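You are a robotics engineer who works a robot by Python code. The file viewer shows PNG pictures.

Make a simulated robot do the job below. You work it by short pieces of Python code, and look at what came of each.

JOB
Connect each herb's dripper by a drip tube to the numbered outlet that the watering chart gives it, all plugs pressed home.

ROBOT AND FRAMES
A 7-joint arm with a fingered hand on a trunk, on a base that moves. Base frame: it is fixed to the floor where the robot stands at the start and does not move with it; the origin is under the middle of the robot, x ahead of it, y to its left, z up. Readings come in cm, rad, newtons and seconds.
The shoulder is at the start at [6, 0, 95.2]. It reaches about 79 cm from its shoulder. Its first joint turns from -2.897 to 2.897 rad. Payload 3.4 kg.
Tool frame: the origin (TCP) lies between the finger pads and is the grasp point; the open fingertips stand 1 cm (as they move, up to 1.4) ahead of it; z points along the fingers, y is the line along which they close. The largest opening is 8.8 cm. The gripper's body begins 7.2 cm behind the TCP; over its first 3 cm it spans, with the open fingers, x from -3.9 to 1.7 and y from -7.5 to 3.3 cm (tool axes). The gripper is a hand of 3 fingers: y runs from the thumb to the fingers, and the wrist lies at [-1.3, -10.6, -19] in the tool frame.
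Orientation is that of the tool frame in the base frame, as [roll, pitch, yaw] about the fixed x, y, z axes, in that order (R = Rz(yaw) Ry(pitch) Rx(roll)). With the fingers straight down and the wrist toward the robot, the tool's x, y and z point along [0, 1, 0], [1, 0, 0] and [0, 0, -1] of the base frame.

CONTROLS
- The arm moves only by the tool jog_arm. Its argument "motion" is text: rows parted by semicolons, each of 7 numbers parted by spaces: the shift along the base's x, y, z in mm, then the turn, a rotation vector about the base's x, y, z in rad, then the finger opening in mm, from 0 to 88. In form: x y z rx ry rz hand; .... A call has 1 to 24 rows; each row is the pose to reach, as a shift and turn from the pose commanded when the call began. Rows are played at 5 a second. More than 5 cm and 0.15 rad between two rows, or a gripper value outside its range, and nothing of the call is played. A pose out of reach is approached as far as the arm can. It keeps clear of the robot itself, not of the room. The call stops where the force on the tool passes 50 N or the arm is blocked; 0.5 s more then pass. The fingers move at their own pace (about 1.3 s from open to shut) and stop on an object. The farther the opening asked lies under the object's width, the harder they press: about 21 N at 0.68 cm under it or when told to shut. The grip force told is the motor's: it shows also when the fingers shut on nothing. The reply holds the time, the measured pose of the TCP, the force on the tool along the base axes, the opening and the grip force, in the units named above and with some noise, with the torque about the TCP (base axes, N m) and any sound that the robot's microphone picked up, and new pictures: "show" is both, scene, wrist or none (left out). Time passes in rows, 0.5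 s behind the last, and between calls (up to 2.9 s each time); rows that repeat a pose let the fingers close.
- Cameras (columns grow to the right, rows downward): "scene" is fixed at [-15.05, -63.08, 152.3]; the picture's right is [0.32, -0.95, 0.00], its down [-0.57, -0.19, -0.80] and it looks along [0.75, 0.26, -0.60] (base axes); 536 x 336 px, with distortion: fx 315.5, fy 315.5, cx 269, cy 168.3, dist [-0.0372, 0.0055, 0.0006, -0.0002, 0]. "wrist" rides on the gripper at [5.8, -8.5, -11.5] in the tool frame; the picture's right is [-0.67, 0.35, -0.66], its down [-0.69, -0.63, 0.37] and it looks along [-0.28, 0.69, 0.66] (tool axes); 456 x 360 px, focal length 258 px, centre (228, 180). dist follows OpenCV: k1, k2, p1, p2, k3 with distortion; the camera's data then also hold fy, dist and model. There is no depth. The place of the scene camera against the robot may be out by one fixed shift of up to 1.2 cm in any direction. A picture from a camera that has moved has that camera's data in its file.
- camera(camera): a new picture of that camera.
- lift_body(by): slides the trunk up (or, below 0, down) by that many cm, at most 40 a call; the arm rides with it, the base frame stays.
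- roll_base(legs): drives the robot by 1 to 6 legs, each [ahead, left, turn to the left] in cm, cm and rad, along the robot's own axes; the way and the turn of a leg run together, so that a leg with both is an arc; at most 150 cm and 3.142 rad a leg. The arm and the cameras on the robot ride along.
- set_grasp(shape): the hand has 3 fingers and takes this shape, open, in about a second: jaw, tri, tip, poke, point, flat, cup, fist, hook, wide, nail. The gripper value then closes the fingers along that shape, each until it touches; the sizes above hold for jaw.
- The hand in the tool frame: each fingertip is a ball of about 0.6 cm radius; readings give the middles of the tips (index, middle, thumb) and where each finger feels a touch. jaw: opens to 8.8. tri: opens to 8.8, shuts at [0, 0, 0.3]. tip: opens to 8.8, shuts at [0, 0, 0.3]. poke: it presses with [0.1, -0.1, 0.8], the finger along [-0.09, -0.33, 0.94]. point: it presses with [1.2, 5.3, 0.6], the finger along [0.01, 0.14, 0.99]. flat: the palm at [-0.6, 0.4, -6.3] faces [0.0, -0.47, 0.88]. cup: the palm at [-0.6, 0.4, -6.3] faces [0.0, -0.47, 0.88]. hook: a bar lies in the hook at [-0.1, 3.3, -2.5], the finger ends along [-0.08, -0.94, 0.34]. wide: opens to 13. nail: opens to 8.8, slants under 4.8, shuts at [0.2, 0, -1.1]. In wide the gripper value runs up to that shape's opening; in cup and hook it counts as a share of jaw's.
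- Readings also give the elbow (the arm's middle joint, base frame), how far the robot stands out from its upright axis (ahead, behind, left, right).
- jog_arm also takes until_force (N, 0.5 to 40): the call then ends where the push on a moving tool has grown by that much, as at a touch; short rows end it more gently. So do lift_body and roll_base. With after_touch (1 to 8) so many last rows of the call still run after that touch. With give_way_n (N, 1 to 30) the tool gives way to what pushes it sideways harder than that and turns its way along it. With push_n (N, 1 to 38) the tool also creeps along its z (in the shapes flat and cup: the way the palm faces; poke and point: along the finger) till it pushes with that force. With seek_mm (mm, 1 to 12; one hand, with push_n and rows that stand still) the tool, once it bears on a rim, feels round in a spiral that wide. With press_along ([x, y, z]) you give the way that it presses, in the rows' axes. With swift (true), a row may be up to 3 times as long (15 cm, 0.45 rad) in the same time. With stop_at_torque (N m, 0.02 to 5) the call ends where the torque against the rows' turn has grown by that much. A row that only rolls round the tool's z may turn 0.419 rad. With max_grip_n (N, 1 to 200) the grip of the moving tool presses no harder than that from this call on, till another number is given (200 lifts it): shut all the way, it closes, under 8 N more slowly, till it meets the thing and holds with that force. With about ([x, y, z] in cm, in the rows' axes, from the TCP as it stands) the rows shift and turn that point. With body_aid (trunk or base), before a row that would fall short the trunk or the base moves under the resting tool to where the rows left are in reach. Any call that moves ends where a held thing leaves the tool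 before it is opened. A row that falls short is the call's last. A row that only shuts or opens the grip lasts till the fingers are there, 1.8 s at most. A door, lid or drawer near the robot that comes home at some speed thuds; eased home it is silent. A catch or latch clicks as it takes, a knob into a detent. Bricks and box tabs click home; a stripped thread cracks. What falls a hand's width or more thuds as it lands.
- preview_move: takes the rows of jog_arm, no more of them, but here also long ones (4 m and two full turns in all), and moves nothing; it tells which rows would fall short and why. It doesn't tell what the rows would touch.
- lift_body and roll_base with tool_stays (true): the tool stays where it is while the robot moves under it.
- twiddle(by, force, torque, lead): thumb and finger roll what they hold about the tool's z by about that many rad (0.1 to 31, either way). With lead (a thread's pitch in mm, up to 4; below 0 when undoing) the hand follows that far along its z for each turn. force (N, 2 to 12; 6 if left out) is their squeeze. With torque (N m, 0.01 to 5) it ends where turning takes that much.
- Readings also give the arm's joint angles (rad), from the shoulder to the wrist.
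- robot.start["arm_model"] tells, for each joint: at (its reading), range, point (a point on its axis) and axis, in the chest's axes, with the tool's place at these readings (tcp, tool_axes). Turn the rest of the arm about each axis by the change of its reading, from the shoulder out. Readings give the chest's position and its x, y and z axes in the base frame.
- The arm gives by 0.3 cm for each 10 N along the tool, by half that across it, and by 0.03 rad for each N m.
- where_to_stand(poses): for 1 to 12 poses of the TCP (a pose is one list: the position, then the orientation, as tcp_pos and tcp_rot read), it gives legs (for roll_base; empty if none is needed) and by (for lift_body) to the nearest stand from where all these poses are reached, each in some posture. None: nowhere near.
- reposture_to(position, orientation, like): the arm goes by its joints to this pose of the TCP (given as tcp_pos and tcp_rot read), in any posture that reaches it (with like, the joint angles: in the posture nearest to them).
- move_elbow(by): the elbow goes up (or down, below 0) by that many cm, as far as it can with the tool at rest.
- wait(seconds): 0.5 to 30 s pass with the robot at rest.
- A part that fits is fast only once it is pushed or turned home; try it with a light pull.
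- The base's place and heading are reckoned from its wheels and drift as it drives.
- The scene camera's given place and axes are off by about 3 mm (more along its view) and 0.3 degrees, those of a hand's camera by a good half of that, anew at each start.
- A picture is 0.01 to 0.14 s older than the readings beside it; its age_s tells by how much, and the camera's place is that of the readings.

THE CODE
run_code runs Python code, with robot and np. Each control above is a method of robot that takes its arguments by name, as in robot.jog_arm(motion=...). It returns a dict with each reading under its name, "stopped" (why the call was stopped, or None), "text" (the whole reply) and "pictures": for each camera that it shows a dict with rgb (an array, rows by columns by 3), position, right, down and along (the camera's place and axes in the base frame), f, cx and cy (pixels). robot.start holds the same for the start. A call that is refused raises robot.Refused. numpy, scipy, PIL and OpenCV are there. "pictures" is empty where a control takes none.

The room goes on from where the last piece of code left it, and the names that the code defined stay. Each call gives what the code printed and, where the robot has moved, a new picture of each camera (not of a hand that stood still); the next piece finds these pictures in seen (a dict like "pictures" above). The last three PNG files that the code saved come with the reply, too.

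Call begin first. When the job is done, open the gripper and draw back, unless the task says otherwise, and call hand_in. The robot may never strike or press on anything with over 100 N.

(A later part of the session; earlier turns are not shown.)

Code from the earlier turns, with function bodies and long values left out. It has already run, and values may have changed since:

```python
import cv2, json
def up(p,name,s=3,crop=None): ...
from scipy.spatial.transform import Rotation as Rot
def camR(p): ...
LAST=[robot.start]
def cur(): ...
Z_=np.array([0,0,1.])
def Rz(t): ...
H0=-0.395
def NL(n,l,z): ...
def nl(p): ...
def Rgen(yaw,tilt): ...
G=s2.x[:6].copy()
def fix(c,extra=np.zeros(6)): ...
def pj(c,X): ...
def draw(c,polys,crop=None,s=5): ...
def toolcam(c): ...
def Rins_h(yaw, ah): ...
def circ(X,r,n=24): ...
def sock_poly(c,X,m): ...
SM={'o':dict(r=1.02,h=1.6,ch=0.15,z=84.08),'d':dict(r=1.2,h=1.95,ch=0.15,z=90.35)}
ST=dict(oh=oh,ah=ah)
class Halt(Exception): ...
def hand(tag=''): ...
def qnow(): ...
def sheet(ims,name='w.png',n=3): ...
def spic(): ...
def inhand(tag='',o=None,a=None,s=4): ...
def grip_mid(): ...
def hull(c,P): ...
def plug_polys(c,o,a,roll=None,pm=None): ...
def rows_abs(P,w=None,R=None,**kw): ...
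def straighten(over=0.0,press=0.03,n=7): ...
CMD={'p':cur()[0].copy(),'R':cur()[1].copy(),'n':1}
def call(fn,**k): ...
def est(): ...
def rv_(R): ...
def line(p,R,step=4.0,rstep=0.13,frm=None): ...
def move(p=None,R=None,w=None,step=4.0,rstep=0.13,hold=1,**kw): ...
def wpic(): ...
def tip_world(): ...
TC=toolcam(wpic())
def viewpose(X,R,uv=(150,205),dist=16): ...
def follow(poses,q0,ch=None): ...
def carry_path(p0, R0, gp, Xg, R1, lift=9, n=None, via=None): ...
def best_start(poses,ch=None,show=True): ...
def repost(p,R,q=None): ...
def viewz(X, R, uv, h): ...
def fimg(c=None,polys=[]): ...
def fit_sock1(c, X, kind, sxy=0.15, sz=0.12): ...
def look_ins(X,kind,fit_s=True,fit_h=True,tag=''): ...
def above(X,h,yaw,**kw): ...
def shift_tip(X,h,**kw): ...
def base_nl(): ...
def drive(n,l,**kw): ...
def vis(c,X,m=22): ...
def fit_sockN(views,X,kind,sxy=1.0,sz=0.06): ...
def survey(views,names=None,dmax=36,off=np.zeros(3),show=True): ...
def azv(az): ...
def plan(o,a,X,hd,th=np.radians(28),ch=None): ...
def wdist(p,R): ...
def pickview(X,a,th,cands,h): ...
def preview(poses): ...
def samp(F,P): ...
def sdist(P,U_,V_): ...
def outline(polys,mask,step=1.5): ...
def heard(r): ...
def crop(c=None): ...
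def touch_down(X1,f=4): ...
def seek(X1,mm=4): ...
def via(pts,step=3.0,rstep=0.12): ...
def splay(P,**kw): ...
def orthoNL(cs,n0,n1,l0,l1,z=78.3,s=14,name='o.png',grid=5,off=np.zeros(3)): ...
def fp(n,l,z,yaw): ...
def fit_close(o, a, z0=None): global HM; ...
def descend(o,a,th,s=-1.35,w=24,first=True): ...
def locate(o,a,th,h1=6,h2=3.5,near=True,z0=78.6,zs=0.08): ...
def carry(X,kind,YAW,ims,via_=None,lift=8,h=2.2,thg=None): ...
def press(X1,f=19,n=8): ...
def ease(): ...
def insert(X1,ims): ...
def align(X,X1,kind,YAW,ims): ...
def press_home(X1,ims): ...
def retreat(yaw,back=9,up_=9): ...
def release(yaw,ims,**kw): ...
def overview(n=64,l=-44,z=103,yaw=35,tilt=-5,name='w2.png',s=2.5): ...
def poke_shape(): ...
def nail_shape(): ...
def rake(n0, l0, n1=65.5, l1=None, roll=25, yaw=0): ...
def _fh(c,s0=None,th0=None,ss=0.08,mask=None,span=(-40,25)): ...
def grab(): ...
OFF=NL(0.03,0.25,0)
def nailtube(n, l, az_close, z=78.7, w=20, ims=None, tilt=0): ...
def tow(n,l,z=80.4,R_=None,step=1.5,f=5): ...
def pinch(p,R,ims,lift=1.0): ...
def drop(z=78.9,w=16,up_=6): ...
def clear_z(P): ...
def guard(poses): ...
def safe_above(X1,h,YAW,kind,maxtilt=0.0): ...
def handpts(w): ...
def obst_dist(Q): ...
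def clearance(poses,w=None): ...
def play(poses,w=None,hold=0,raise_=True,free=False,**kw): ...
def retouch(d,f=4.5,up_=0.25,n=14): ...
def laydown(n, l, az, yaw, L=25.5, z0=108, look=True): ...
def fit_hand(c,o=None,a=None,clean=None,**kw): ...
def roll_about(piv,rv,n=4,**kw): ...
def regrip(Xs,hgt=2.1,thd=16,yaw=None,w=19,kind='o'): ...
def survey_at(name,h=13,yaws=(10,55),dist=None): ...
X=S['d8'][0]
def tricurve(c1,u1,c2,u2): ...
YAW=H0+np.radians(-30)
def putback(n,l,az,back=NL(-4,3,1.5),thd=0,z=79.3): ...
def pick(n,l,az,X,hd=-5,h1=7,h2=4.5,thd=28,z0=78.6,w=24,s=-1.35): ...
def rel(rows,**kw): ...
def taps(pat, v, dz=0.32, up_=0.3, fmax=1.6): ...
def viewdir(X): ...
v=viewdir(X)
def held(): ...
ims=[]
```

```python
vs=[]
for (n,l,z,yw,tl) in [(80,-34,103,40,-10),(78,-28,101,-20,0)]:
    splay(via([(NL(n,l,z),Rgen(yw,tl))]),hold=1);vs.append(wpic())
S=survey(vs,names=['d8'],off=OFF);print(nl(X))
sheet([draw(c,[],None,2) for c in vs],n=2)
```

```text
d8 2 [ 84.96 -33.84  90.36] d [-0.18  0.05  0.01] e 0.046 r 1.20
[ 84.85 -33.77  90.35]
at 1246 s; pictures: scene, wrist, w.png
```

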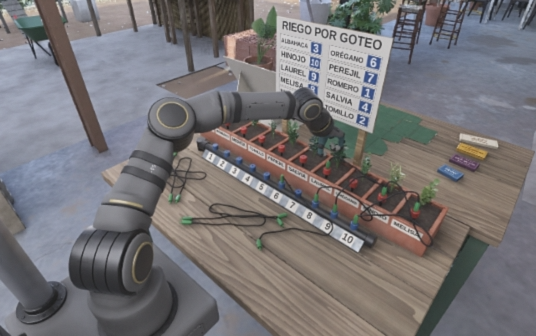

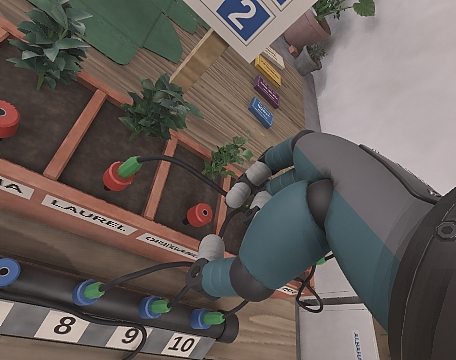

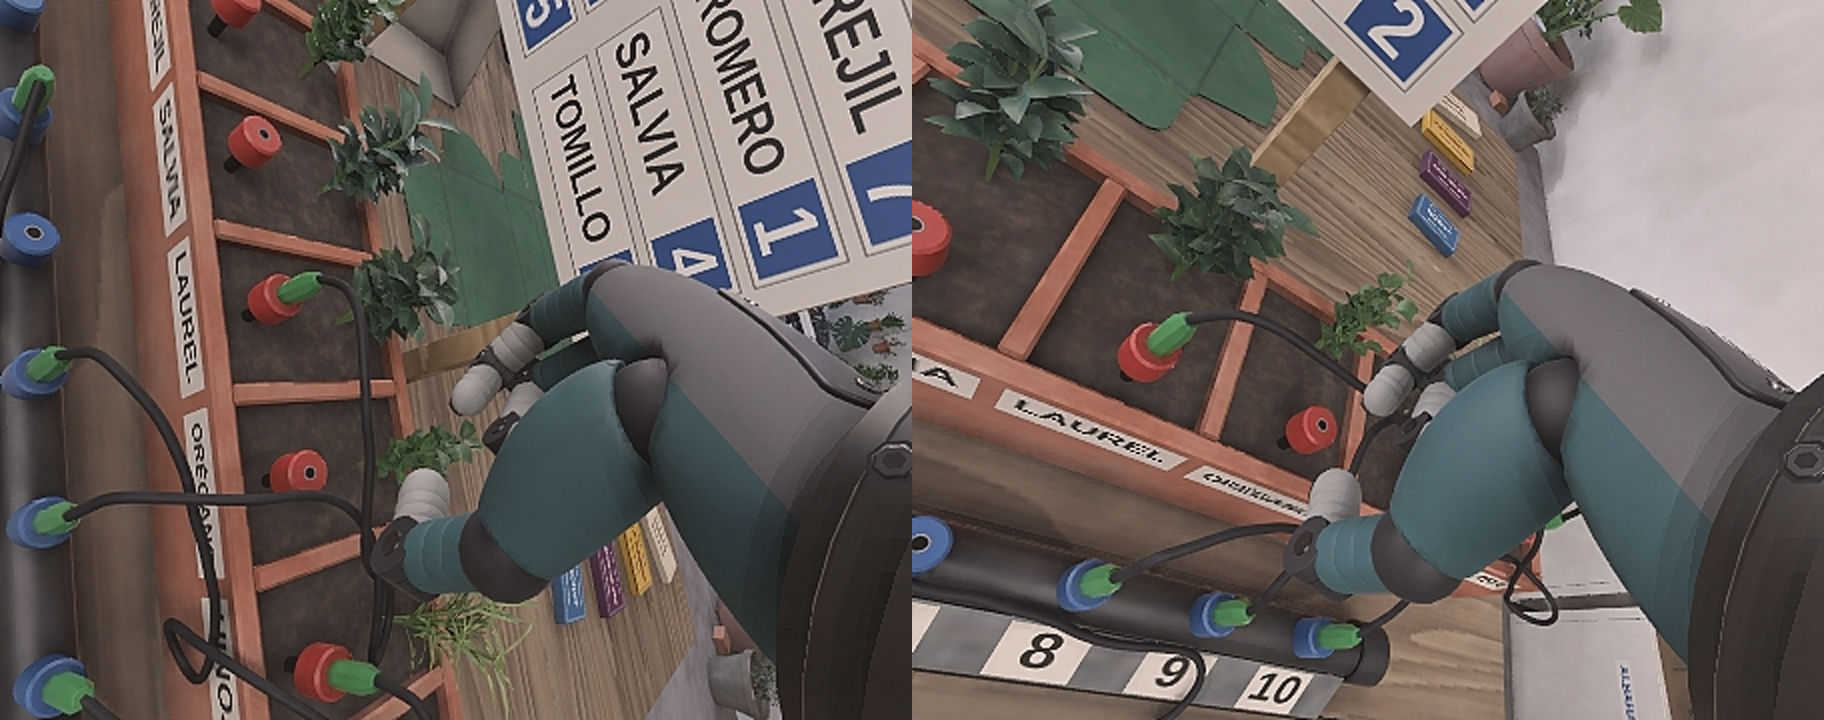

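```python
X=(X+S['d8'][0])/2
def grab(g=12):
    r=move(w=0,hold=6,max_grip_n=5,push_n=2,press_along=[0,0,-1]);print('shut w',r['width'],'g',r['grip_force'],r.get('touch'))
    if not held(): raise Halt('no hold')
    r=move(est()[0]+[0,0,1.2],step=0.6,hold=0,max_grip_n=g,free=True)
    ST['s']=1.35;ST['ah']=np.array([np.cos(0.6),0,np.sin(0.6)])
    im=inhand('lift')
    if not held(): raise Halt('no hold')
    return cv2.resize(im,(520,440))
splay(via([(NL(62,-28,102),Rgen(30,0)),(NL(54,-24,98),Rgen(90,0))]),w=24);print(qnow())
ims=pick(54.3,-21.5,-130,X,hd=-28,w=22);print(qnow())
sheet(ims)
```

```text
[-0.37  0.48 -0.78  1.87 -2.19 -1.38  0.77]
plan 0.19963983623567033 [ 0.14  1.26  0.33  1.08 -0.14  1.62 -2.12] (np.float64(0.3), np.float64(0.31), array([ 0.87,  1.51,  1.16,  1.22, -0.1 , -0.11, -2.53]))
now [-0.37  0.48 -0.78  1.87 -2.19 -1.38  0.77]
plug [ 53.48 -22.48  78.57] az -129 pitch 0.03 e 0.028
close fit d [-0.14  0.18  0.  ] e 0.013
down: tips z 78.69 touch None F [-0.1, 0.0, 0.2] True
every row is in reach
[-0.34  1.42 -0.54  0.99 -2.52 -1.68  0.63]
at 1259 s; pictures: scene, wrist, w.png
```

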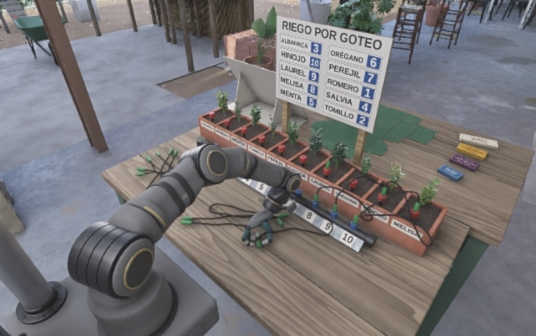

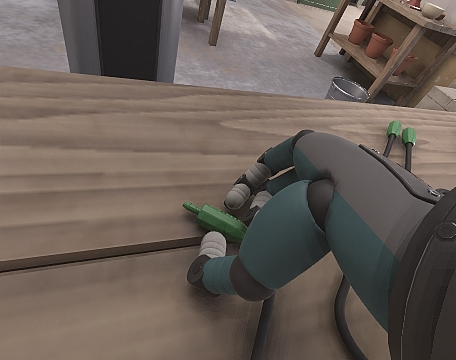

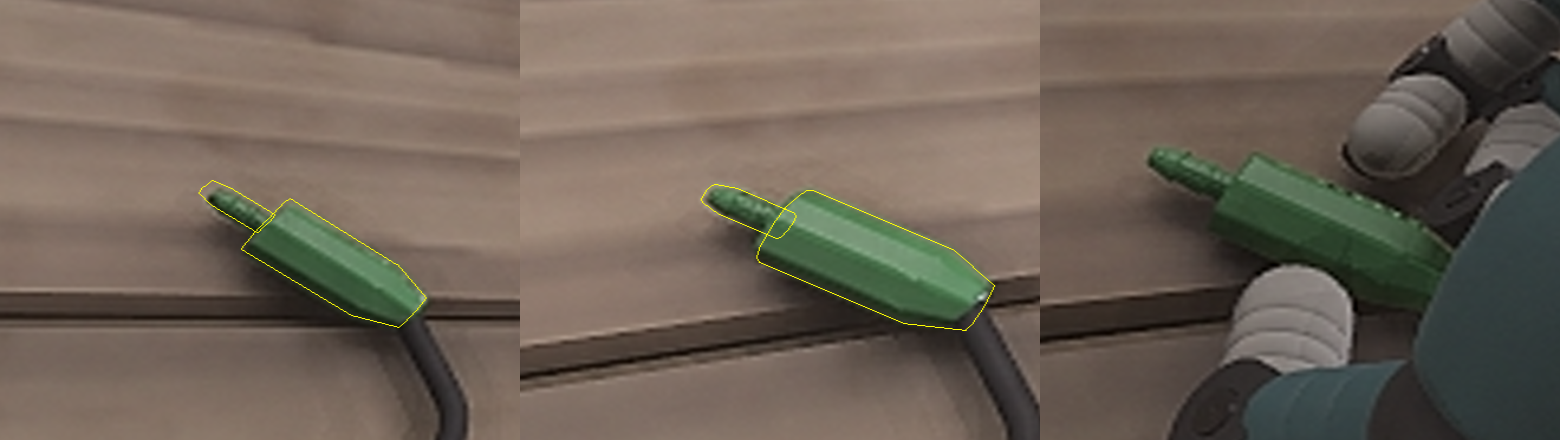

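```python
def enter(X,ims,n=3,f=4.5):
    y=est()[1][:,1]*[1,1,0];y/=np.linalg.norm(y);h=np.cross(y,Z_);tx0=LAST[0]['fingertips'][2][0]
    dep=touch_down(X,2.5);t0=tip_world()[0][2]-est()[0][2];ims.append(crop())
    for i in range(n):
        r=move(hold=4,push_n=f,press_along=[0,0,-1],raise_=False);F=np.array(r['mean force']);dep=X[2]-(cur()[0][2]+t0)
        print('enter: depth %.2f F(h,y,z) %.1f %.1f %.1f'%(dep,F@h,F@y,F[2]),'w',r['width'],'thumb x',r['fingertips'][2][0],heard(r))
        if not held(): raise Halt('lost')
        if abs(F@y)<0.6 or dep>0.75: break
        rel([y*np.clip(0.1*(F@y),-0.2,0.2)]*2)
    ims.append(crop());return dep
ims=[]
try:
    ims.append(grab())
    ah=ST['ah'];R1=Rins_h(YAW,ah);gp=ST['oh']+1.2*ah
    P=carry_path(*est(),gp,X+NL(-4.0,3.2,1.8),R1,lift=14,via=NL(-3,0,0))
    print(min(clearance(P,6)));splay(P,hold=1)
    X1,im=look_ins(X,'d',fit_s=False);ims.append(im)
    safe_above(X,0.6,YAW,'d')
    X1,im=look_ins(X,'d',fit_s=False);ims.append(im);hand()
    t,aw=tip_world()
    if np.linalg.norm(aw[:2])<0.12: enter(X,ims)
finally: sheet(ims)
```

```text
shut w 0.78 g 4.9 [[0.17, 0.54, -1.05], None, [0.25, -0.77, -1.16]]
lift th 29.5 ay 0.02 e 0.315 off 0.03 s -1.09 w 0.73 g 12.4 tip px [183.22 202.62]
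(np.float64(4.869910446919881), 1)
 t1268 th 22.7 ay -0.02 e 0.319 s -1.20| dsock [0. 0. 0.] 0.00 | tip-sock [-4.26  3.13  1.71] tilt [-0.12  0.03] w 0.62 g 12.0
 t1269 th 21.8 ay -0.03 e 0.439 s -1.03| dsock [0. 0. 0.] 0.00 | tip-sock [-0.11  0.14  0.82] tilt [-0.02 -0.  ] w 0.62 g 12.0
 z 93.30 w 0.62 g 12.0 tips [[0.4, 0.68, -1.16], [-0.76, -0.23, -4.9], [0.19, -1.15, -1.13]] touch [[0.38, 0.54, -1.08], None, [0.31, -0.69, -1.17]] mF None
touch: depth -0.41 F [0.6, -0.5, 1.4] g 12.2 stopped in row 9: the force on the tool changed by []
enter: depth -0.36 F(h,y,z) -0.3 0.5 3.6 w 0.62 thumb x 0.19 []
at 1272 s; pictures: scene, wrist, w.png
```

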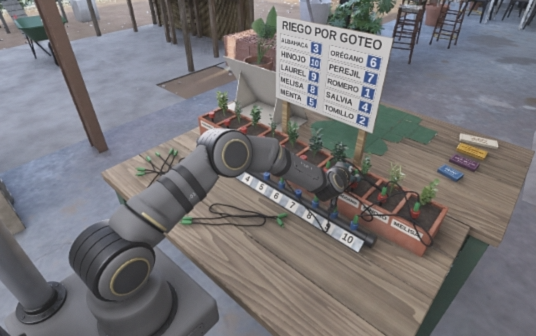

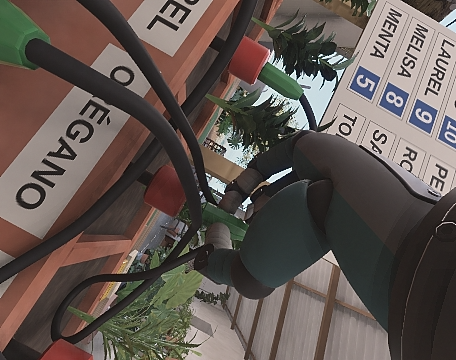

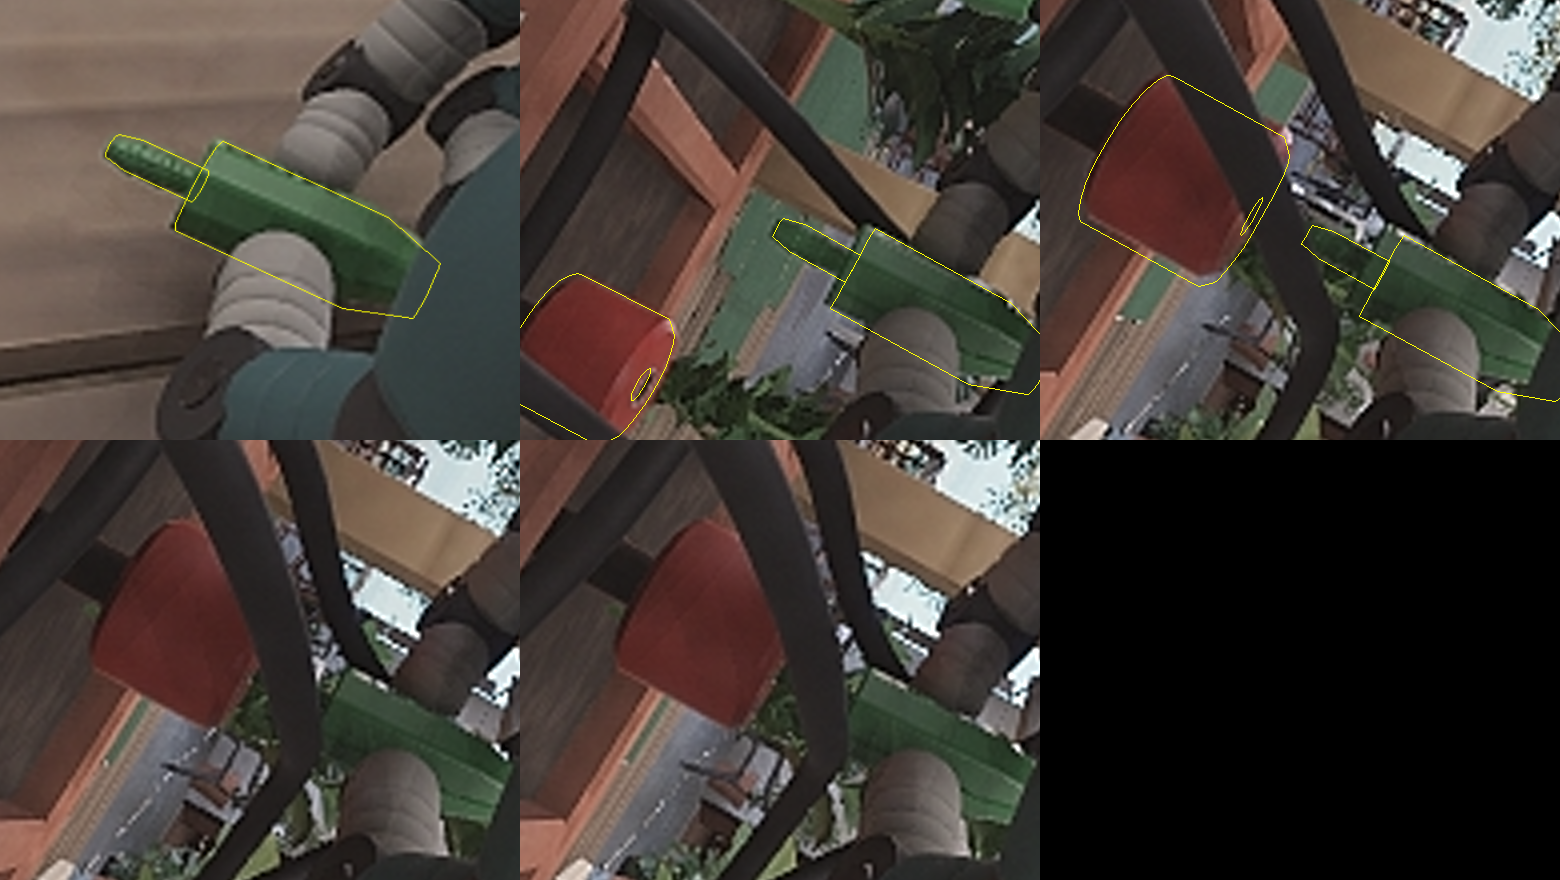

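```python
ims=[];v=viewdir(X);u=np.cross(Z_,v)
r=rel([0.15*Z_]*4);print(r['mean force'])
try:
    ok=taps([(0,0.1),(0.27,0.1),(-0.27,0.1)],v,dz=0.3,up_=0.35,fmax=1.3);print(ok)
finally: hand();sheet(ims+[crop()])
```

```text
[-0.32, 0.37, 2.44]
tap 0 0.1 F(v,u,z) 1.0 0.8 5.3 w 0.44 tx 0.19
tap 0.27 0.1 F(v,u,z) 0.2 0.1 1.8 w 0.28 tx -0.11
tap -0.27 0.1 F(v,u,z) 0.7 -0.0 1.3 w 0.21 tx -0.26
False
 z 92.72 w 0.21 g 11.9 tips [[0.97, 0.5, -1.0], [-0.76, -0.23, -4.9], [-0.26, -1.15, -1.18]] touch [[0.82, 0.17, -0.93], None, [0.12, -0.65, -1.09]] mF None
at 1280 s; pictures: scene, wrist, w.png
```

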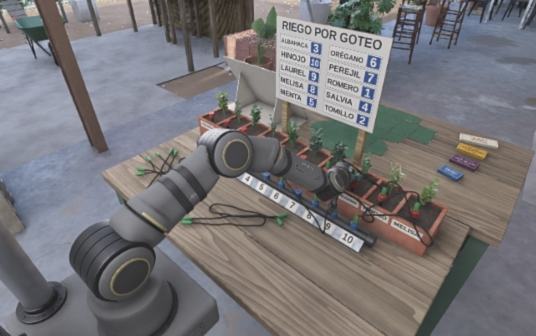

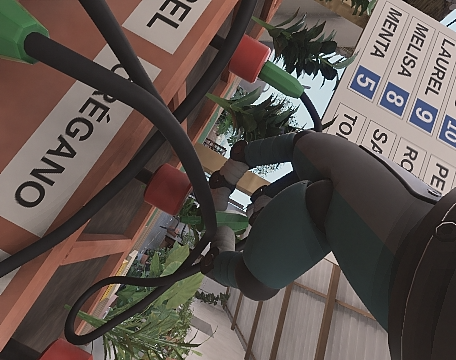

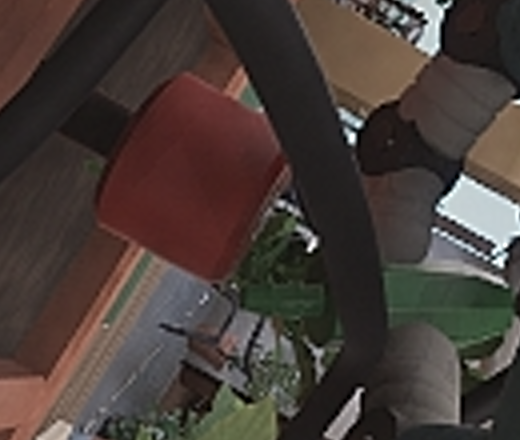

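```python
ims=[]
r=rel([0.4*Z_,0.8*Z_,0.8*Z_,0.8*Z_],max_grip_n=5);hand();ims.append(crop())
r=rel([0*Z_]*3,max_grip_n=3);hand();ims.append(crop());sheet(ims)
```

```text
z 93.48 w 0.38 g 5.1 tips [[0.31, 0.68, -0.87], [-0.76, -0.23, -4.9], [0.02, -1.17, -1.12]] touch [[0.27, 0.44, -1.02], None, [0.13, -0.79, -1.05]] mF [-0.22, 0.55, -0.12]
 z 93.48 w 0.39 g 2.2 tips [[0.31, 0.68, -0.87], [-0.69, -0.24, -4.59], [0.13, -1.3, -1.14]] touch [[0.33, 0.4, -0.88], None, [0.12, -0.76, -1.09]] mF [0.22, 0.71, -0.36]
at 1283 s; pictures: scene, wrist, w.png
```

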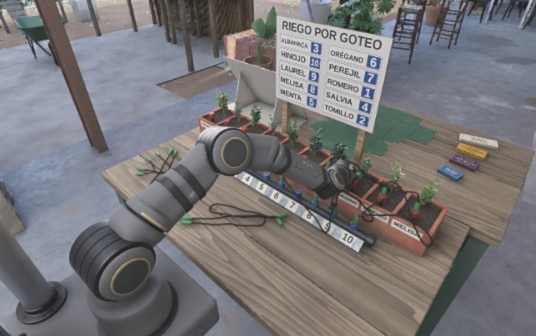

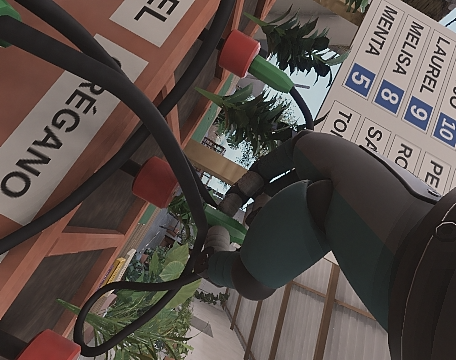

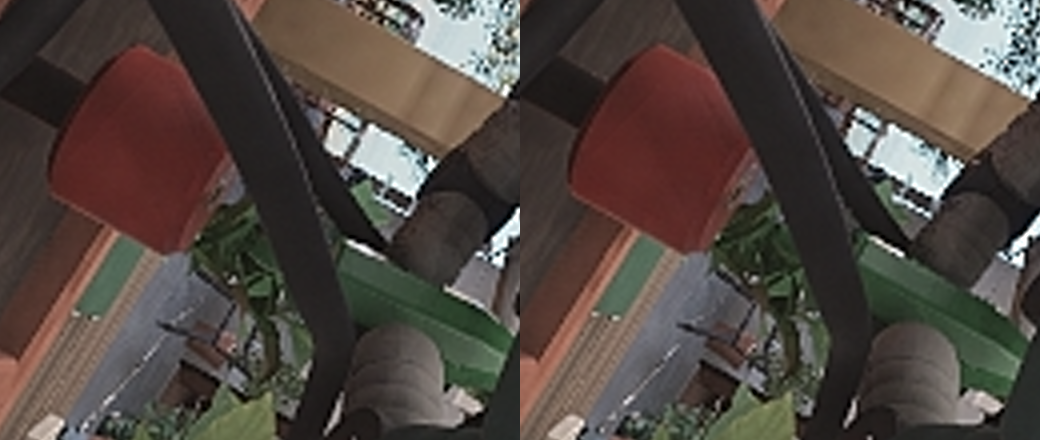

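```python
ims=[];YAW=H0+np.radians(-43)
r=rel([0*Z_]*2,max_grip_n=8)
p,R=est();piv=p+R@grip_mid()[0];Q=Rz(np.radians(-13))
P=[(piv+Rz(np.radians(-13*t))@(p-piv),Rz(np.radians(-13*t))@R) for t in (0.25,0.5,0.75,1)];print(clearance(P));splay(P,hold=2)
ST['s']=1.3;X1,im=look_ins(X,'d');ims.append(im);ims.append(crop());hand();sheet(ims);print(qnow())
```

```text
[(np.float64(2.846113350209754), 0), (np.float64(2.846113350209754), 0), (np.float64(2.846113350209754), 0), (np.float64(2.846113350209754), 0)]
 t1285 th 23.2 ay -0.07 e 0.501 s -1.31| dsock [ 0.11 -0.01  0.24] 0.09 | tip-sock [-0.1  -0.28  0.55] tilt [-0.03 -0.05] w 0.43 g 8.3
 z 93.33 w 0.43 g 8.3 tips [[0.46, 0.71, -0.84], [-0.64, -0.2, -4.76], [0.13, -1.15, -1.07]] touch [[0.51, 0.44, -1.01], None, [0.22, -0.73, -1.06]] mF [-0.59, 0.1, -0.2]
[-0.16  1.1  -0.48  1.3  -0.25 -0.52 -0.69]
at 1285 s; pictures: scene, wrist, w.png
```

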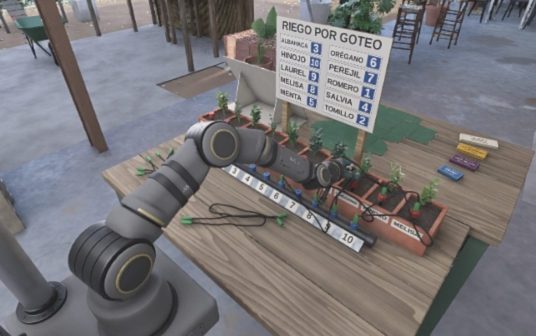

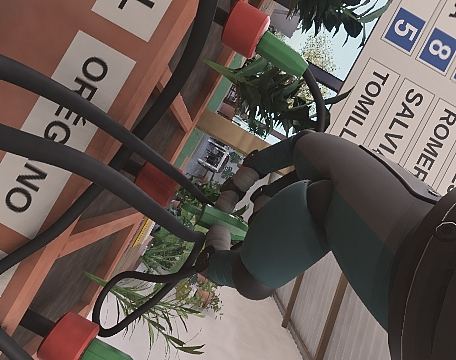

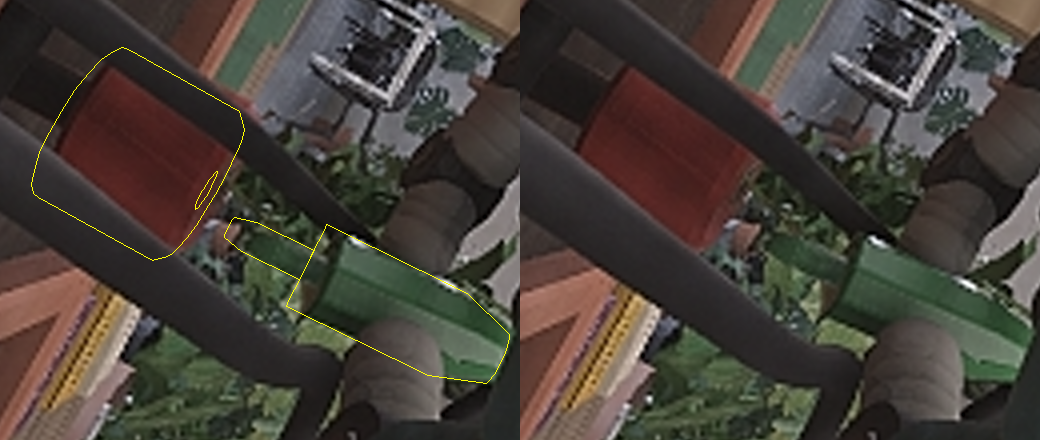

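```python
cs=[wpic() for i in range(3)];c=dict(cs[-1]);c['rgb']=np.mean([k['rgb'] for k in cs],0).astype(np.uint8)
def zoom(c,box=(165,185,255,250),s=12,g=1.8,polys=[]):
    d=dict(c);d['rgb']=np.clip(c['rgb'].astype(float)*g,0,255).astype(np.uint8);im=draw(d,polys,box,s).copy()
    for x in range(box[0]+(-box[0])%10,box[2],10):
        for y in range(box[1]+(-box[1])%10,box[3],10):
            cv2.drawMarker(im,(int((x-box[0]+.5)*s),int((y-box[1]+.5)*s)),(255,0,255),cv2.MARKER_CROSS,6,1)
            if y-box[1]<10: cv2.putText(im,str(x),(int((x-box[0])*s)-8,14),0,.5,(255,255,0),1)
            if x-box[0]<10: cv2.putText(im,str(y),(2,int((y-box[1]+.5)*s)+4),0,.5,(255,255,0),1)
    return im
sheet([zoom(c)]);hand()
```

```text
z 93.33 w 0.43 g 8.3 tips [[0.46, 0.71, -0.84], [-0.64, -0.2, -4.76], [0.13, -1.15, -1.07]] touch [[0.51, 0.44, -1.01], None, [0.22, -0.73, -1.06]] mF [-0.59, 0.1, -0.2]
at 1285 s; pictures: w.png
```

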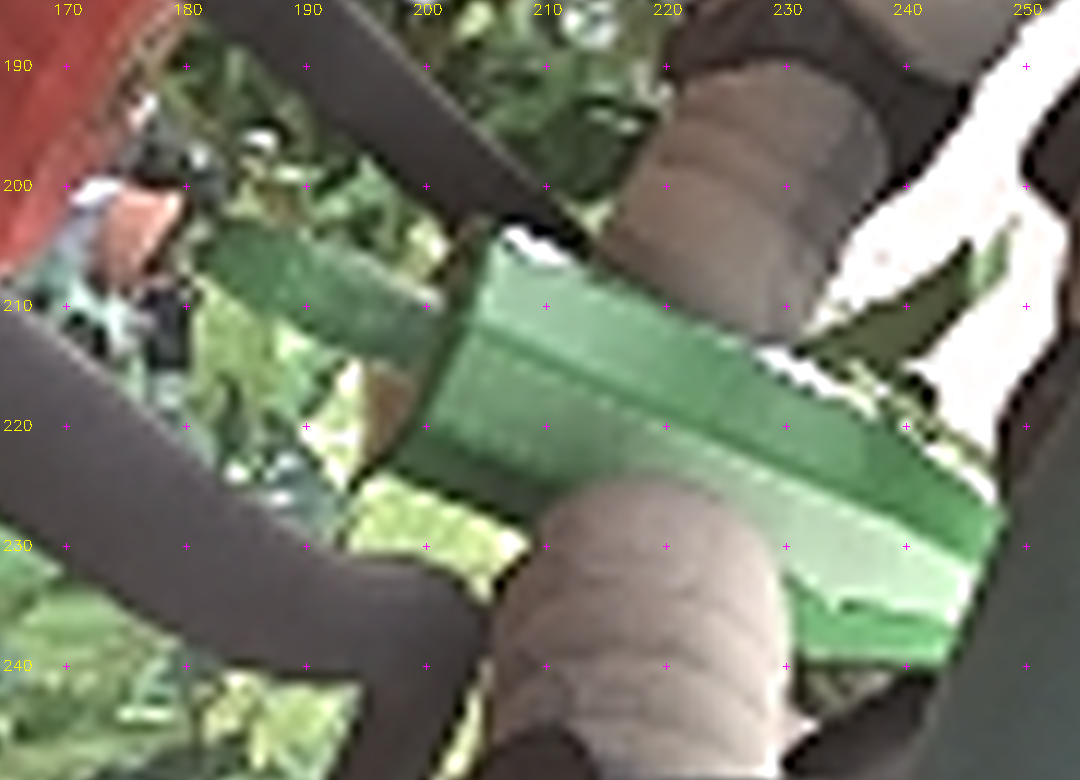

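```python
from scipy.optimize import least_squares
def manual(c,tip,face,sinf=None,sf=0.05,rear=None):
    t=toolcam(c);mid,ln=grip_mid()
    ad=lambda x:np.array([np.cos(x[3])*np.cos(x[4]),np.sin(x[4]),np.sin(x[3])*np.cos(x[4])])
    def res(x):
        o=x[:3];a=ad(x);d=mid-o;d=d-(d@a)*a;cd=t['position']-o;cd/=np.linalg.norm(cd)
        r=np.r_[(pj(t,o+1.2*a)[0]-tip)/0.6,(pj(t,o)[0]-face)/0.6,d/0.1,(a@ln)/0.08]
        if sinf is not None: r=np.r_[r,(a@cd-sinf)/sf]
        return r
    s=least_squares(res,np.r_[mid+[1.2,0,0.4],0.35,0]);x=s.x;ST['oh'],ST['ah']=x[:3],ad(x);ST['s']=-(mid-x[:3])@ad(x)
    tw,aw=tip_world();print('th %.1f ay %.2f s %.2f'%(np.degrees(x[3]),x[4],ST['s']),'res',s.fun.round(1),'tip-X',nl(tw-X),'tilt',nl(aw)[:2])
manual(c,(181.5,205.5),(201,213));manual(c,(181.5,205.5),(201,213),0.2)
t=toolcam(c);sheet([zoom(c,polys=plug_polys(t,ST['oh'],ST['ah'])+[pj(t,np.array([ST['oh']+0.6*(np.cos(k)*np.cross(ST['ah'],[0,1,0])+np.sin(k)*np.cross(ST['ah'],np.cross(ST['ah'],[0,1,0]))) for k in np.linspace(0,6.28,20)]))])])
```

```text
th 28.7 ay -0.08 s 0.99 res [-0.2 -0.3  0.1  0.6 -0.3 -0.8  0.4  0.3] tip-X [ 0.15 -0.39  1.1 ] tilt [ 0.03 -0.12]
th 16.9 ay -0.20 s 0.99 res [-0.4 -0.7  0.3  1.  -0.2 -0.6  0.2 -1.2 -0.4] tip-X [-0.35 -0.3   1.13] tilt [-0.19 -0.07]
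at 1285 s; pictures: w.png
```

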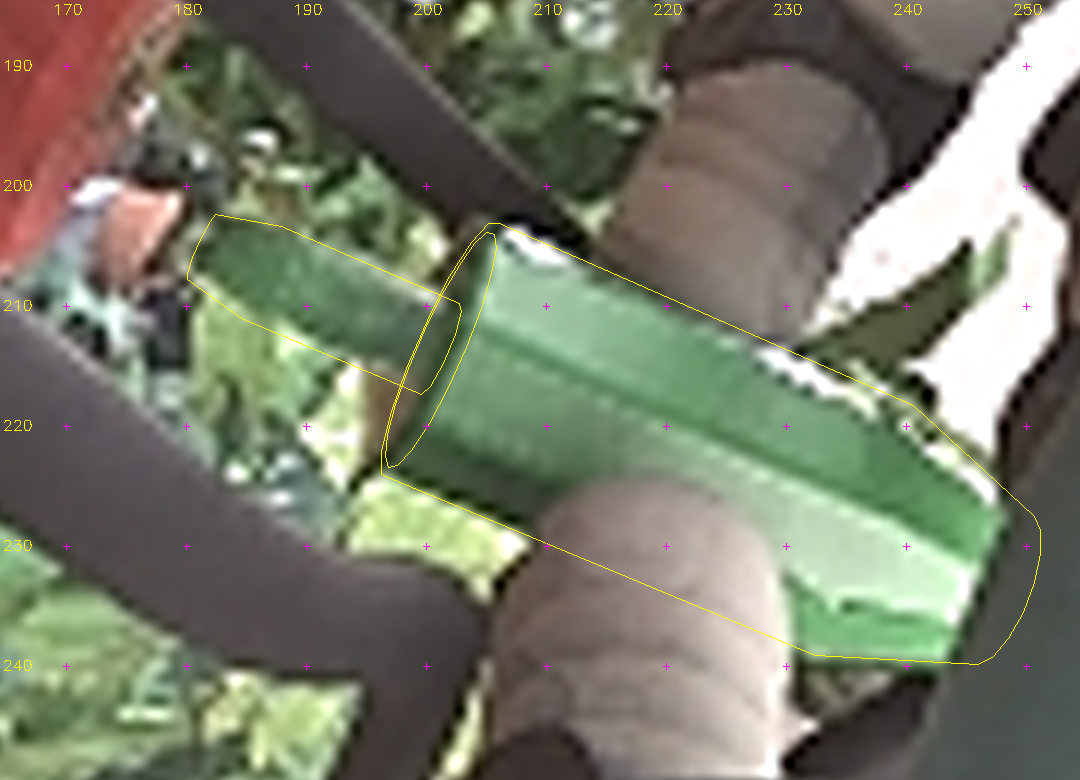

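```python
safe_above(X,0.45,YAW,'d');rel([0*Z_]*2)
def avgpic(n=3):
    cs=[wpic() for i in range(n)];c=dict(cs[-1]);c['rgb']=np.mean([k['rgb'] for k in cs],0).astype(np.uint8);return c
def facering(t):
    a=ST['ah'];e1=np.cross(a,[0,1,0]);e1/=np.linalg.norm(e1);e2=np.cross(a,e1)
    return pj(t,np.array([ST['oh']+0.6*(np.cos(k)*e1+np.sin(k)*e2) for k in np.linspace(0,6.28,20)]))
def zshow(c,X,kind,box=(145,170,255,250),s=10):
    t=toolcam(c);return zoom(c,box,s,polys=plug_polys(t,ST['oh'],ST['ah'])+[facering(t)]+sock_poly(c,X,SM[kind])+[hull(c,circ(X,0.3))])
c=avgpic();hand();sheet([zshow(c,X,'d')]);print(nl(cur()[0]+cur()[1]@TC['position']))
```

```text
z 92.90 w 0.43 g 8.6 tips [[0.46, 0.71, -0.84], [-0.67, -0.21, -4.92], [0.13, -1.15, -1.07]] touch [[0.57, 0.45, -1.03], None, [0.19, -0.74, -1.04]] mF [0.02, -0.1, 0.05]
[ 70.93 -31.56  89.12]
at 1288 s; pictures: scene, wrist, w.png
```

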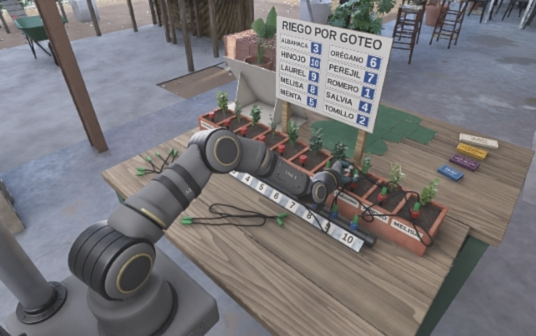

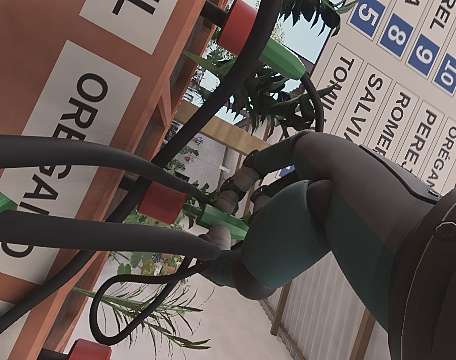

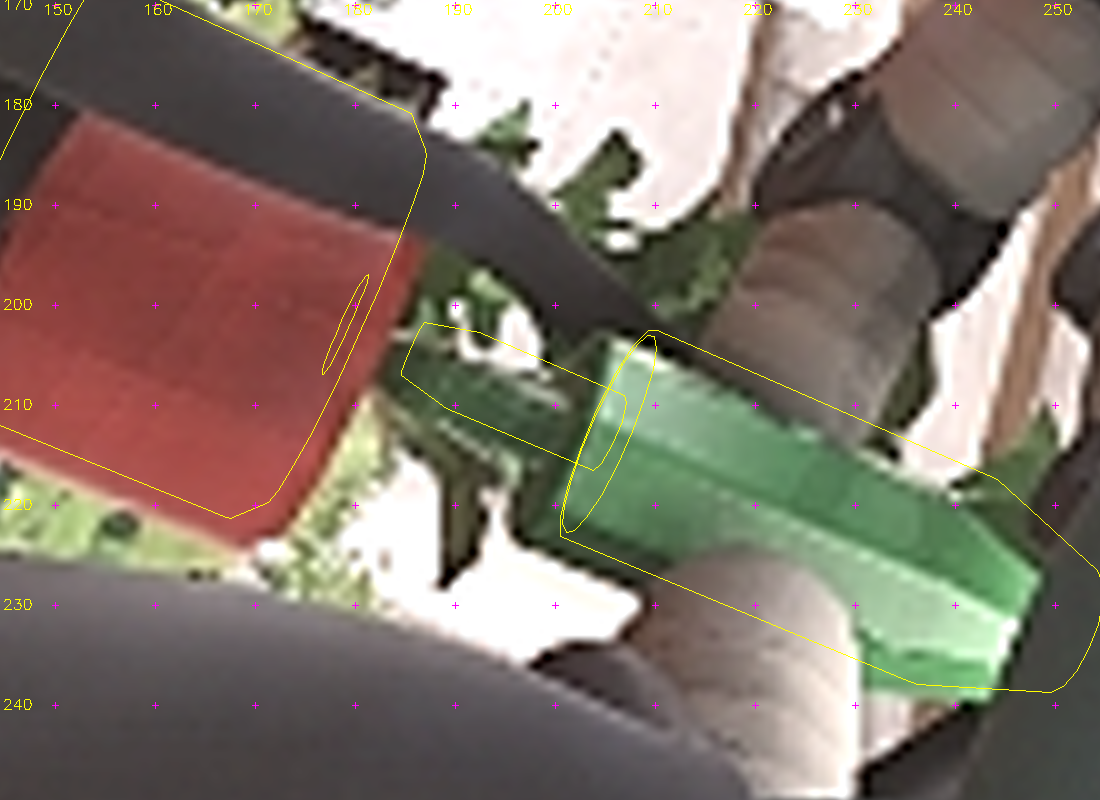

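```python
print(TC['position'],toolcam(c)['position'],camR(TC)-camR(toolcam(c)))
print(nl(est()[0]-cur()[0]),rv_(est()[1]@cur()[1].T),ST['oh'],ST['ah'])
r=robot.camera(camera='wrist');print(r.keys());print(r['text'][:600])
```

```text
[  5.75  -8.73 -11.79] [  5.87  -8.73 -11.89] [[-0. -0. -0.]
 [-0.  0.  0.]
 [ 0.  0. -0.]]
[-0.14 -0.04  0.11] [-0.  0. -0.] [ 1.28 -0.32 -0.73] [ 0.94 -0.2   0.29]
dict_keys(['stopped', 'text', 'taken', 'pictures'])
taken
at 1291 s; pictures: none, as the robot has not moved
```

```python
for k in range(2):
    r=rel([0*Z_],show='wrist');c0=fix(r['pictures']['wrist']);c0['tcp']=cur();print('jog',cur()[0],c0['position'],toolcam(c0)['position'],toolcam(c0)['along'])
    for i in range(2):
        c1=fix(robot.camera(camera='wrist')['pictures']['wrist']);print('   cam',c1['position'],(c1['along']*100))
print(est()[0]);hand()
```

```text
jog [ 66.09 -64.84  92.9 ] [ 53.27 -56.31  89.04] [  5.87  -8.73 -11.89] [-0.29  0.69  0.66]
   cam [ 53.27 -56.31  89.04] [ 89.87 -38.06  21.79]
   cam [ 53.27 -56.31  89.04] [ 89.87 -38.06  21.79]
jog [ 66.09 -64.84  92.9 ] [ 53.27 -56.31  89.04] [  5.87  -8.73 -11.89] [-0.29  0.69  0.66]
   cam [ 53.27 -56.31  89.04] [ 89.87 -38.05  21.79]
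   cam [ 53.27 -56.31  89.04] [ 89.87 -38.06  21.79]
[ 65.95 -64.82  93.01]
 z 92.90 w 0.43 g 7.8 tips [[0.46, 0.71, -0.84], [-0.67, -0.21, -4.92], [0.13, -1.15, -1.07]] touch [[0.52, 0.42, -1.01], None, [0.17, -0.83, -1.03]] mF [0.35, -0.16, -0.02]
at 1296 s; pictures: scene, wrist
```

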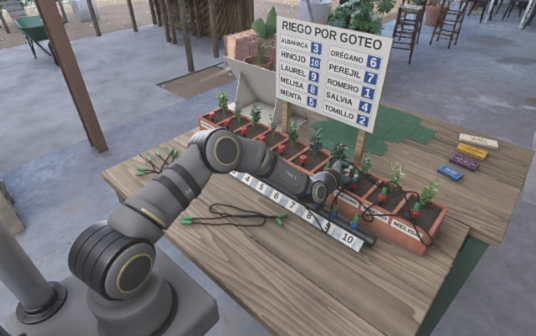

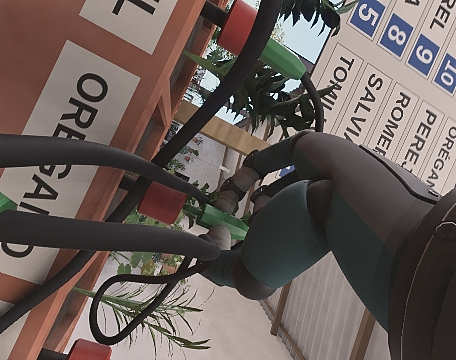

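```python
def walk(x,d=0):
    if isinstance(x,dict):
        if 'tcp' in x and 'rgb' in x and x.get('fixed') and 'dist' not in x: yield x
        elif d<2:
            for v_ in list(x.values()): yield from walk(v_,d+1)
    elif isinstance(x,(list,tuple)) and d<3:
        for v_ in x: yield from walk(v_,d+1)
T={}
for k_,v_ in list(globals().items()):
    if k_.startswith('__'): continue
    for c_ in walk(v_):
        t=toolcam(c_);T[tuple(t['position'].round(3))]=np.r_[t['position'],rv_(camR(t)@camR(TC).T)]
T=np.array(list(T.values()));print(len(T),T.mean(0).round(4),np.median(T,0).round(4),T.std(0).round(4))
print(G, np.array([5.8,-8.5,-11.5])+camR(TC).T@G[:3])
```

```text
31 [ 13.39  -8.47 -12.15   0.03  -0.12   0.05] [  5.81  -8.64 -11.76   0.     0.     0.  ] [28.92  6.97  3.53  0.12  0.46  0.21]
[ 0.17 -0.03 -0.36  0.    0.    0.  ] [  5.81  -8.67 -11.86]
at 1296 s; pictures: none, as the robot has not moved
```

```python
m=np.linalg.norm(T[:,:3]-[5.81,-8.66,-11.8],axis=1)<0.5;print(m.sum(),T[m].mean(0).round(4),T[m].std(0).round(4))
TCM=dict(TC);TCM['position']=(T[m,:3].mean(0)+np.array([5.81,-8.67,-11.86]))/2
Rc=Rot.from_rotvec(T[m,3:].mean(0)).as_matrix()@camR(TC);TCM['right'],TCM['down'],TCM['along']=Rc;TC=TCM
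def wpic():
    r=robot.camera(camera='wrist');c=fix(r['pictures']['wrist']);pm,Rm=cur();p,R=est()
    Rcam=camR(c).T@camR(TC);pc=c['position']-Rcam@TC['position']
    if np.linalg.norm(pc-pm)<0.5: pc=(pc+pm)/2;Rcam=Rot.from_rotvec(0.5*rv_(Rcam@Rm.T)).as_matrix()@Rm
    F=np.linalg.norm(LAST[0].get('mean force') or [0])
    if np.linalg.norm(pc-p)<0.35 and F<1.5:
        p=p+0.6*(pc-p);R=Rot.from_rotvec(0.6*rv_(Rcam@R.T)).as_matrix()@R;CMD.update(p=p.copy(),R=R.copy())
    else: p,R=pc,Rcam
    c['position']=p+R@TC['position'];c['right'],c['down'],c['along']=camR(TC)@R.T;c['tcp']=(p,R)
    return c
c=avgpic(1);manual(c,(182,206),(201,213),0.17)
sheet([zshow(c,X,'d')])
```

```text
29 [  5.8   -8.63 -11.78   0.     0.     0.  ] [0.1  0.09 0.07 0.   0.   0.  ]
th 19.1 ay -0.20 s 1.12 res [-0.9 -0.9  0.9  1.  -0.1 -0.5 -0.  -1.2 -0.5] tip-X [ 0.17 -0.08  0.19] tilt [ 0.03 -0.02]
at 1300 s; pictures: w.png
```

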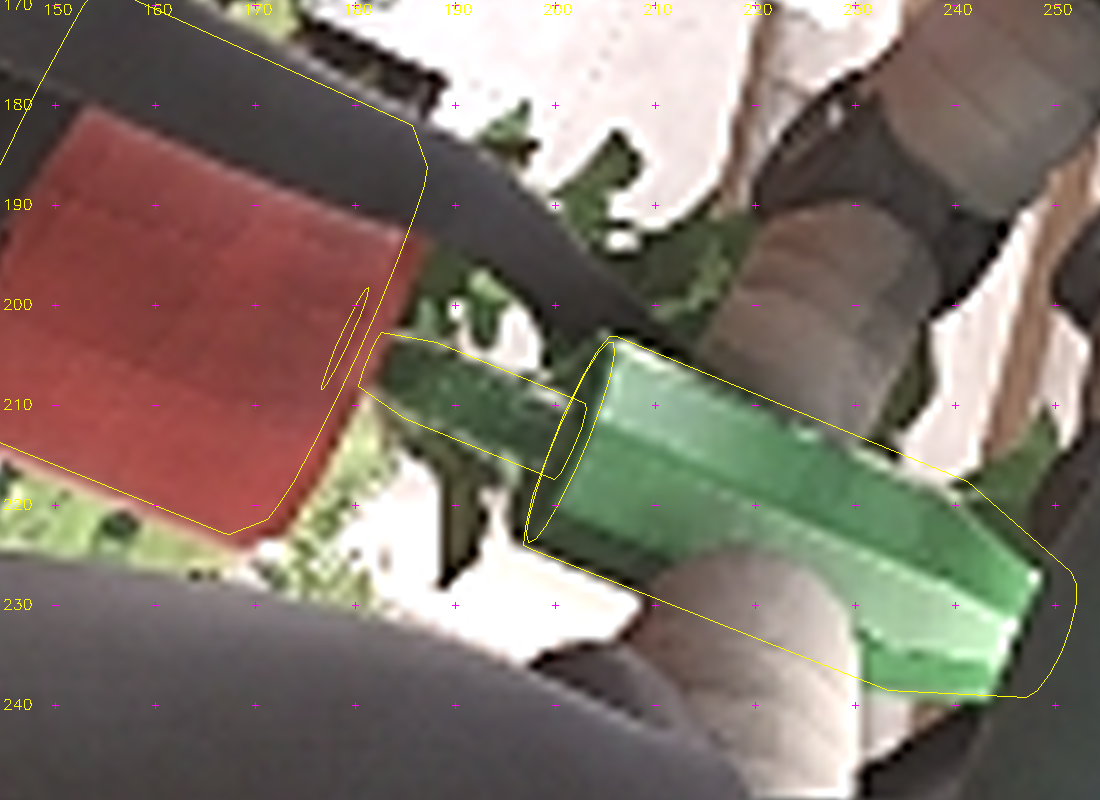

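```python
ims=[]
rel([0.25*Z_,0.25*Z_],max_grip_n=10)
dep=enter(X+[0,0,0.15]+NL(0,-0.03,0),ims,f=4);hand();c=avgpic(1);sheet([zshow(c,X,'d')])
```

```text
touch: depth 0.21 F [-0.1, -0.1, 2.8] g 9.8 stopped in row 10: the force on the tool changed b []
enter: depth 0.22 F(h,y,z) -0.0 -0.4 3.0 w 0.29 thumb x -0.09 []
 z 92.67 w 0.29 g 9.8 tips [[0.3, 0.67, -0.9], [-0.67, -0.21, -4.92], [-0.09, -1.22, -1.08]] touch [[0.27, 0.37, -0.89], None, [-0.06, -0.87, -1.06]] mF [-0.34, -0.13, 3.0]
at 1307 s; pictures: scene, wrist, w.png
```

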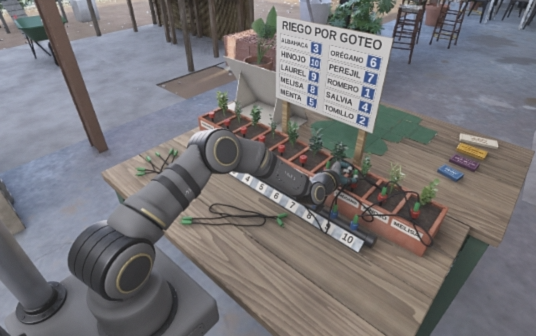

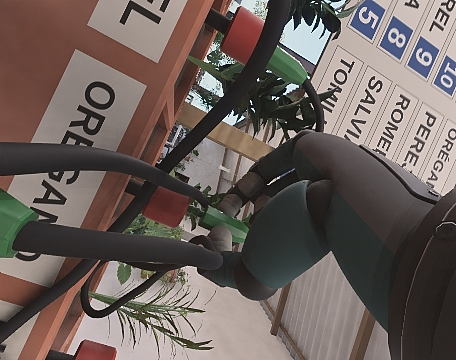

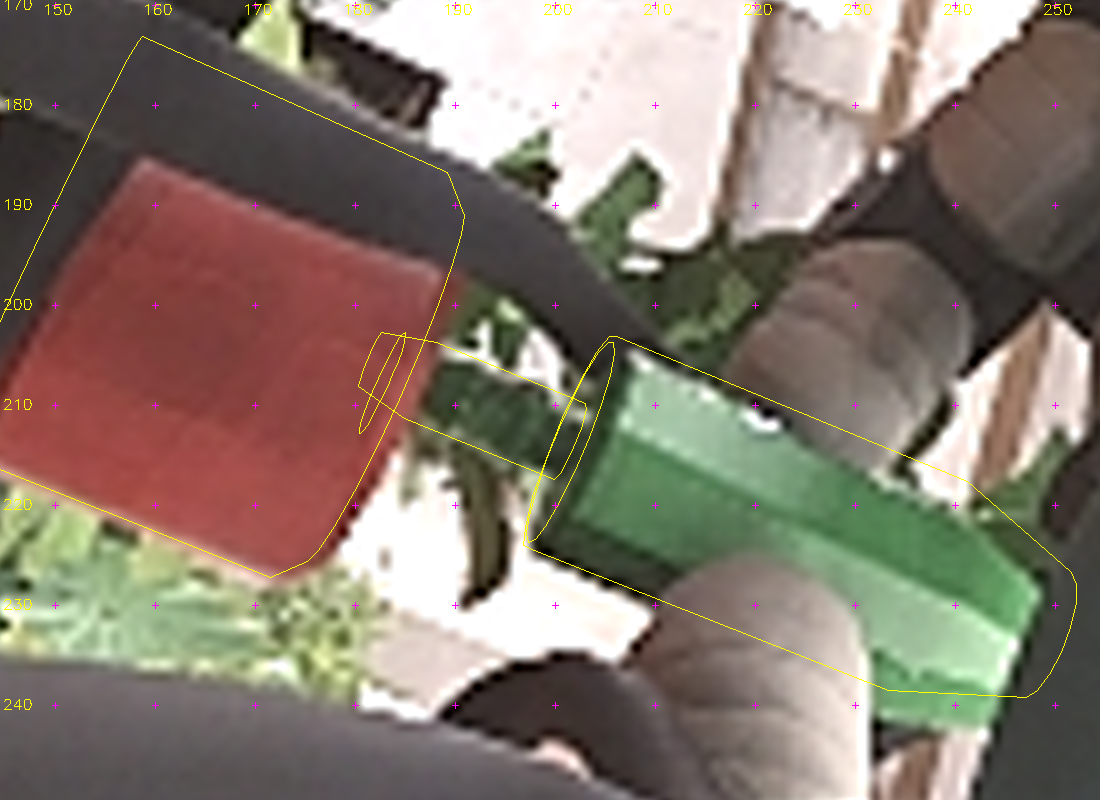

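```python
v=viewdir(X);u=np.cross(Z_,v);ims=[]
def tap1(d,up_=0.55,dn=0.1,g=9):
    # from a loaded touch: rise, shift, come down to the same height and a little more
    U=up_*Z_;rel([U*0.5,U,U+d,U+d],max_grip_n=g)
    r=rel([-U*0.4,-U*0.7,-U,-U-dn*Z_,-U-dn*Z_,-U-dn*Z_,-U-dn*Z_]);F=np.array(r['mean force']);print('F(v,u,z) %.1f %.1f %.1f'%(F@v,F@u,F[2]));hand()
tap1(0.28*v,dn=0.05);c=avgpic(1);sheet([zshow(c,X,'d')])
```

```text
F(v,u,z) -0.3 -0.0 4.0
 z 92.75 w 0.28 g 8.7 tips [[0.3, 0.67, -0.9], [-0.67, -0.21, -4.92], [-0.09, -1.22, -1.08]] touch [[0.24, 0.41, -0.94], None, [0.02, -0.77, -1.09]] mF [-0.22, 0.13, 4.03]
at 1310 s; pictures: scene, wrist, w.png
```

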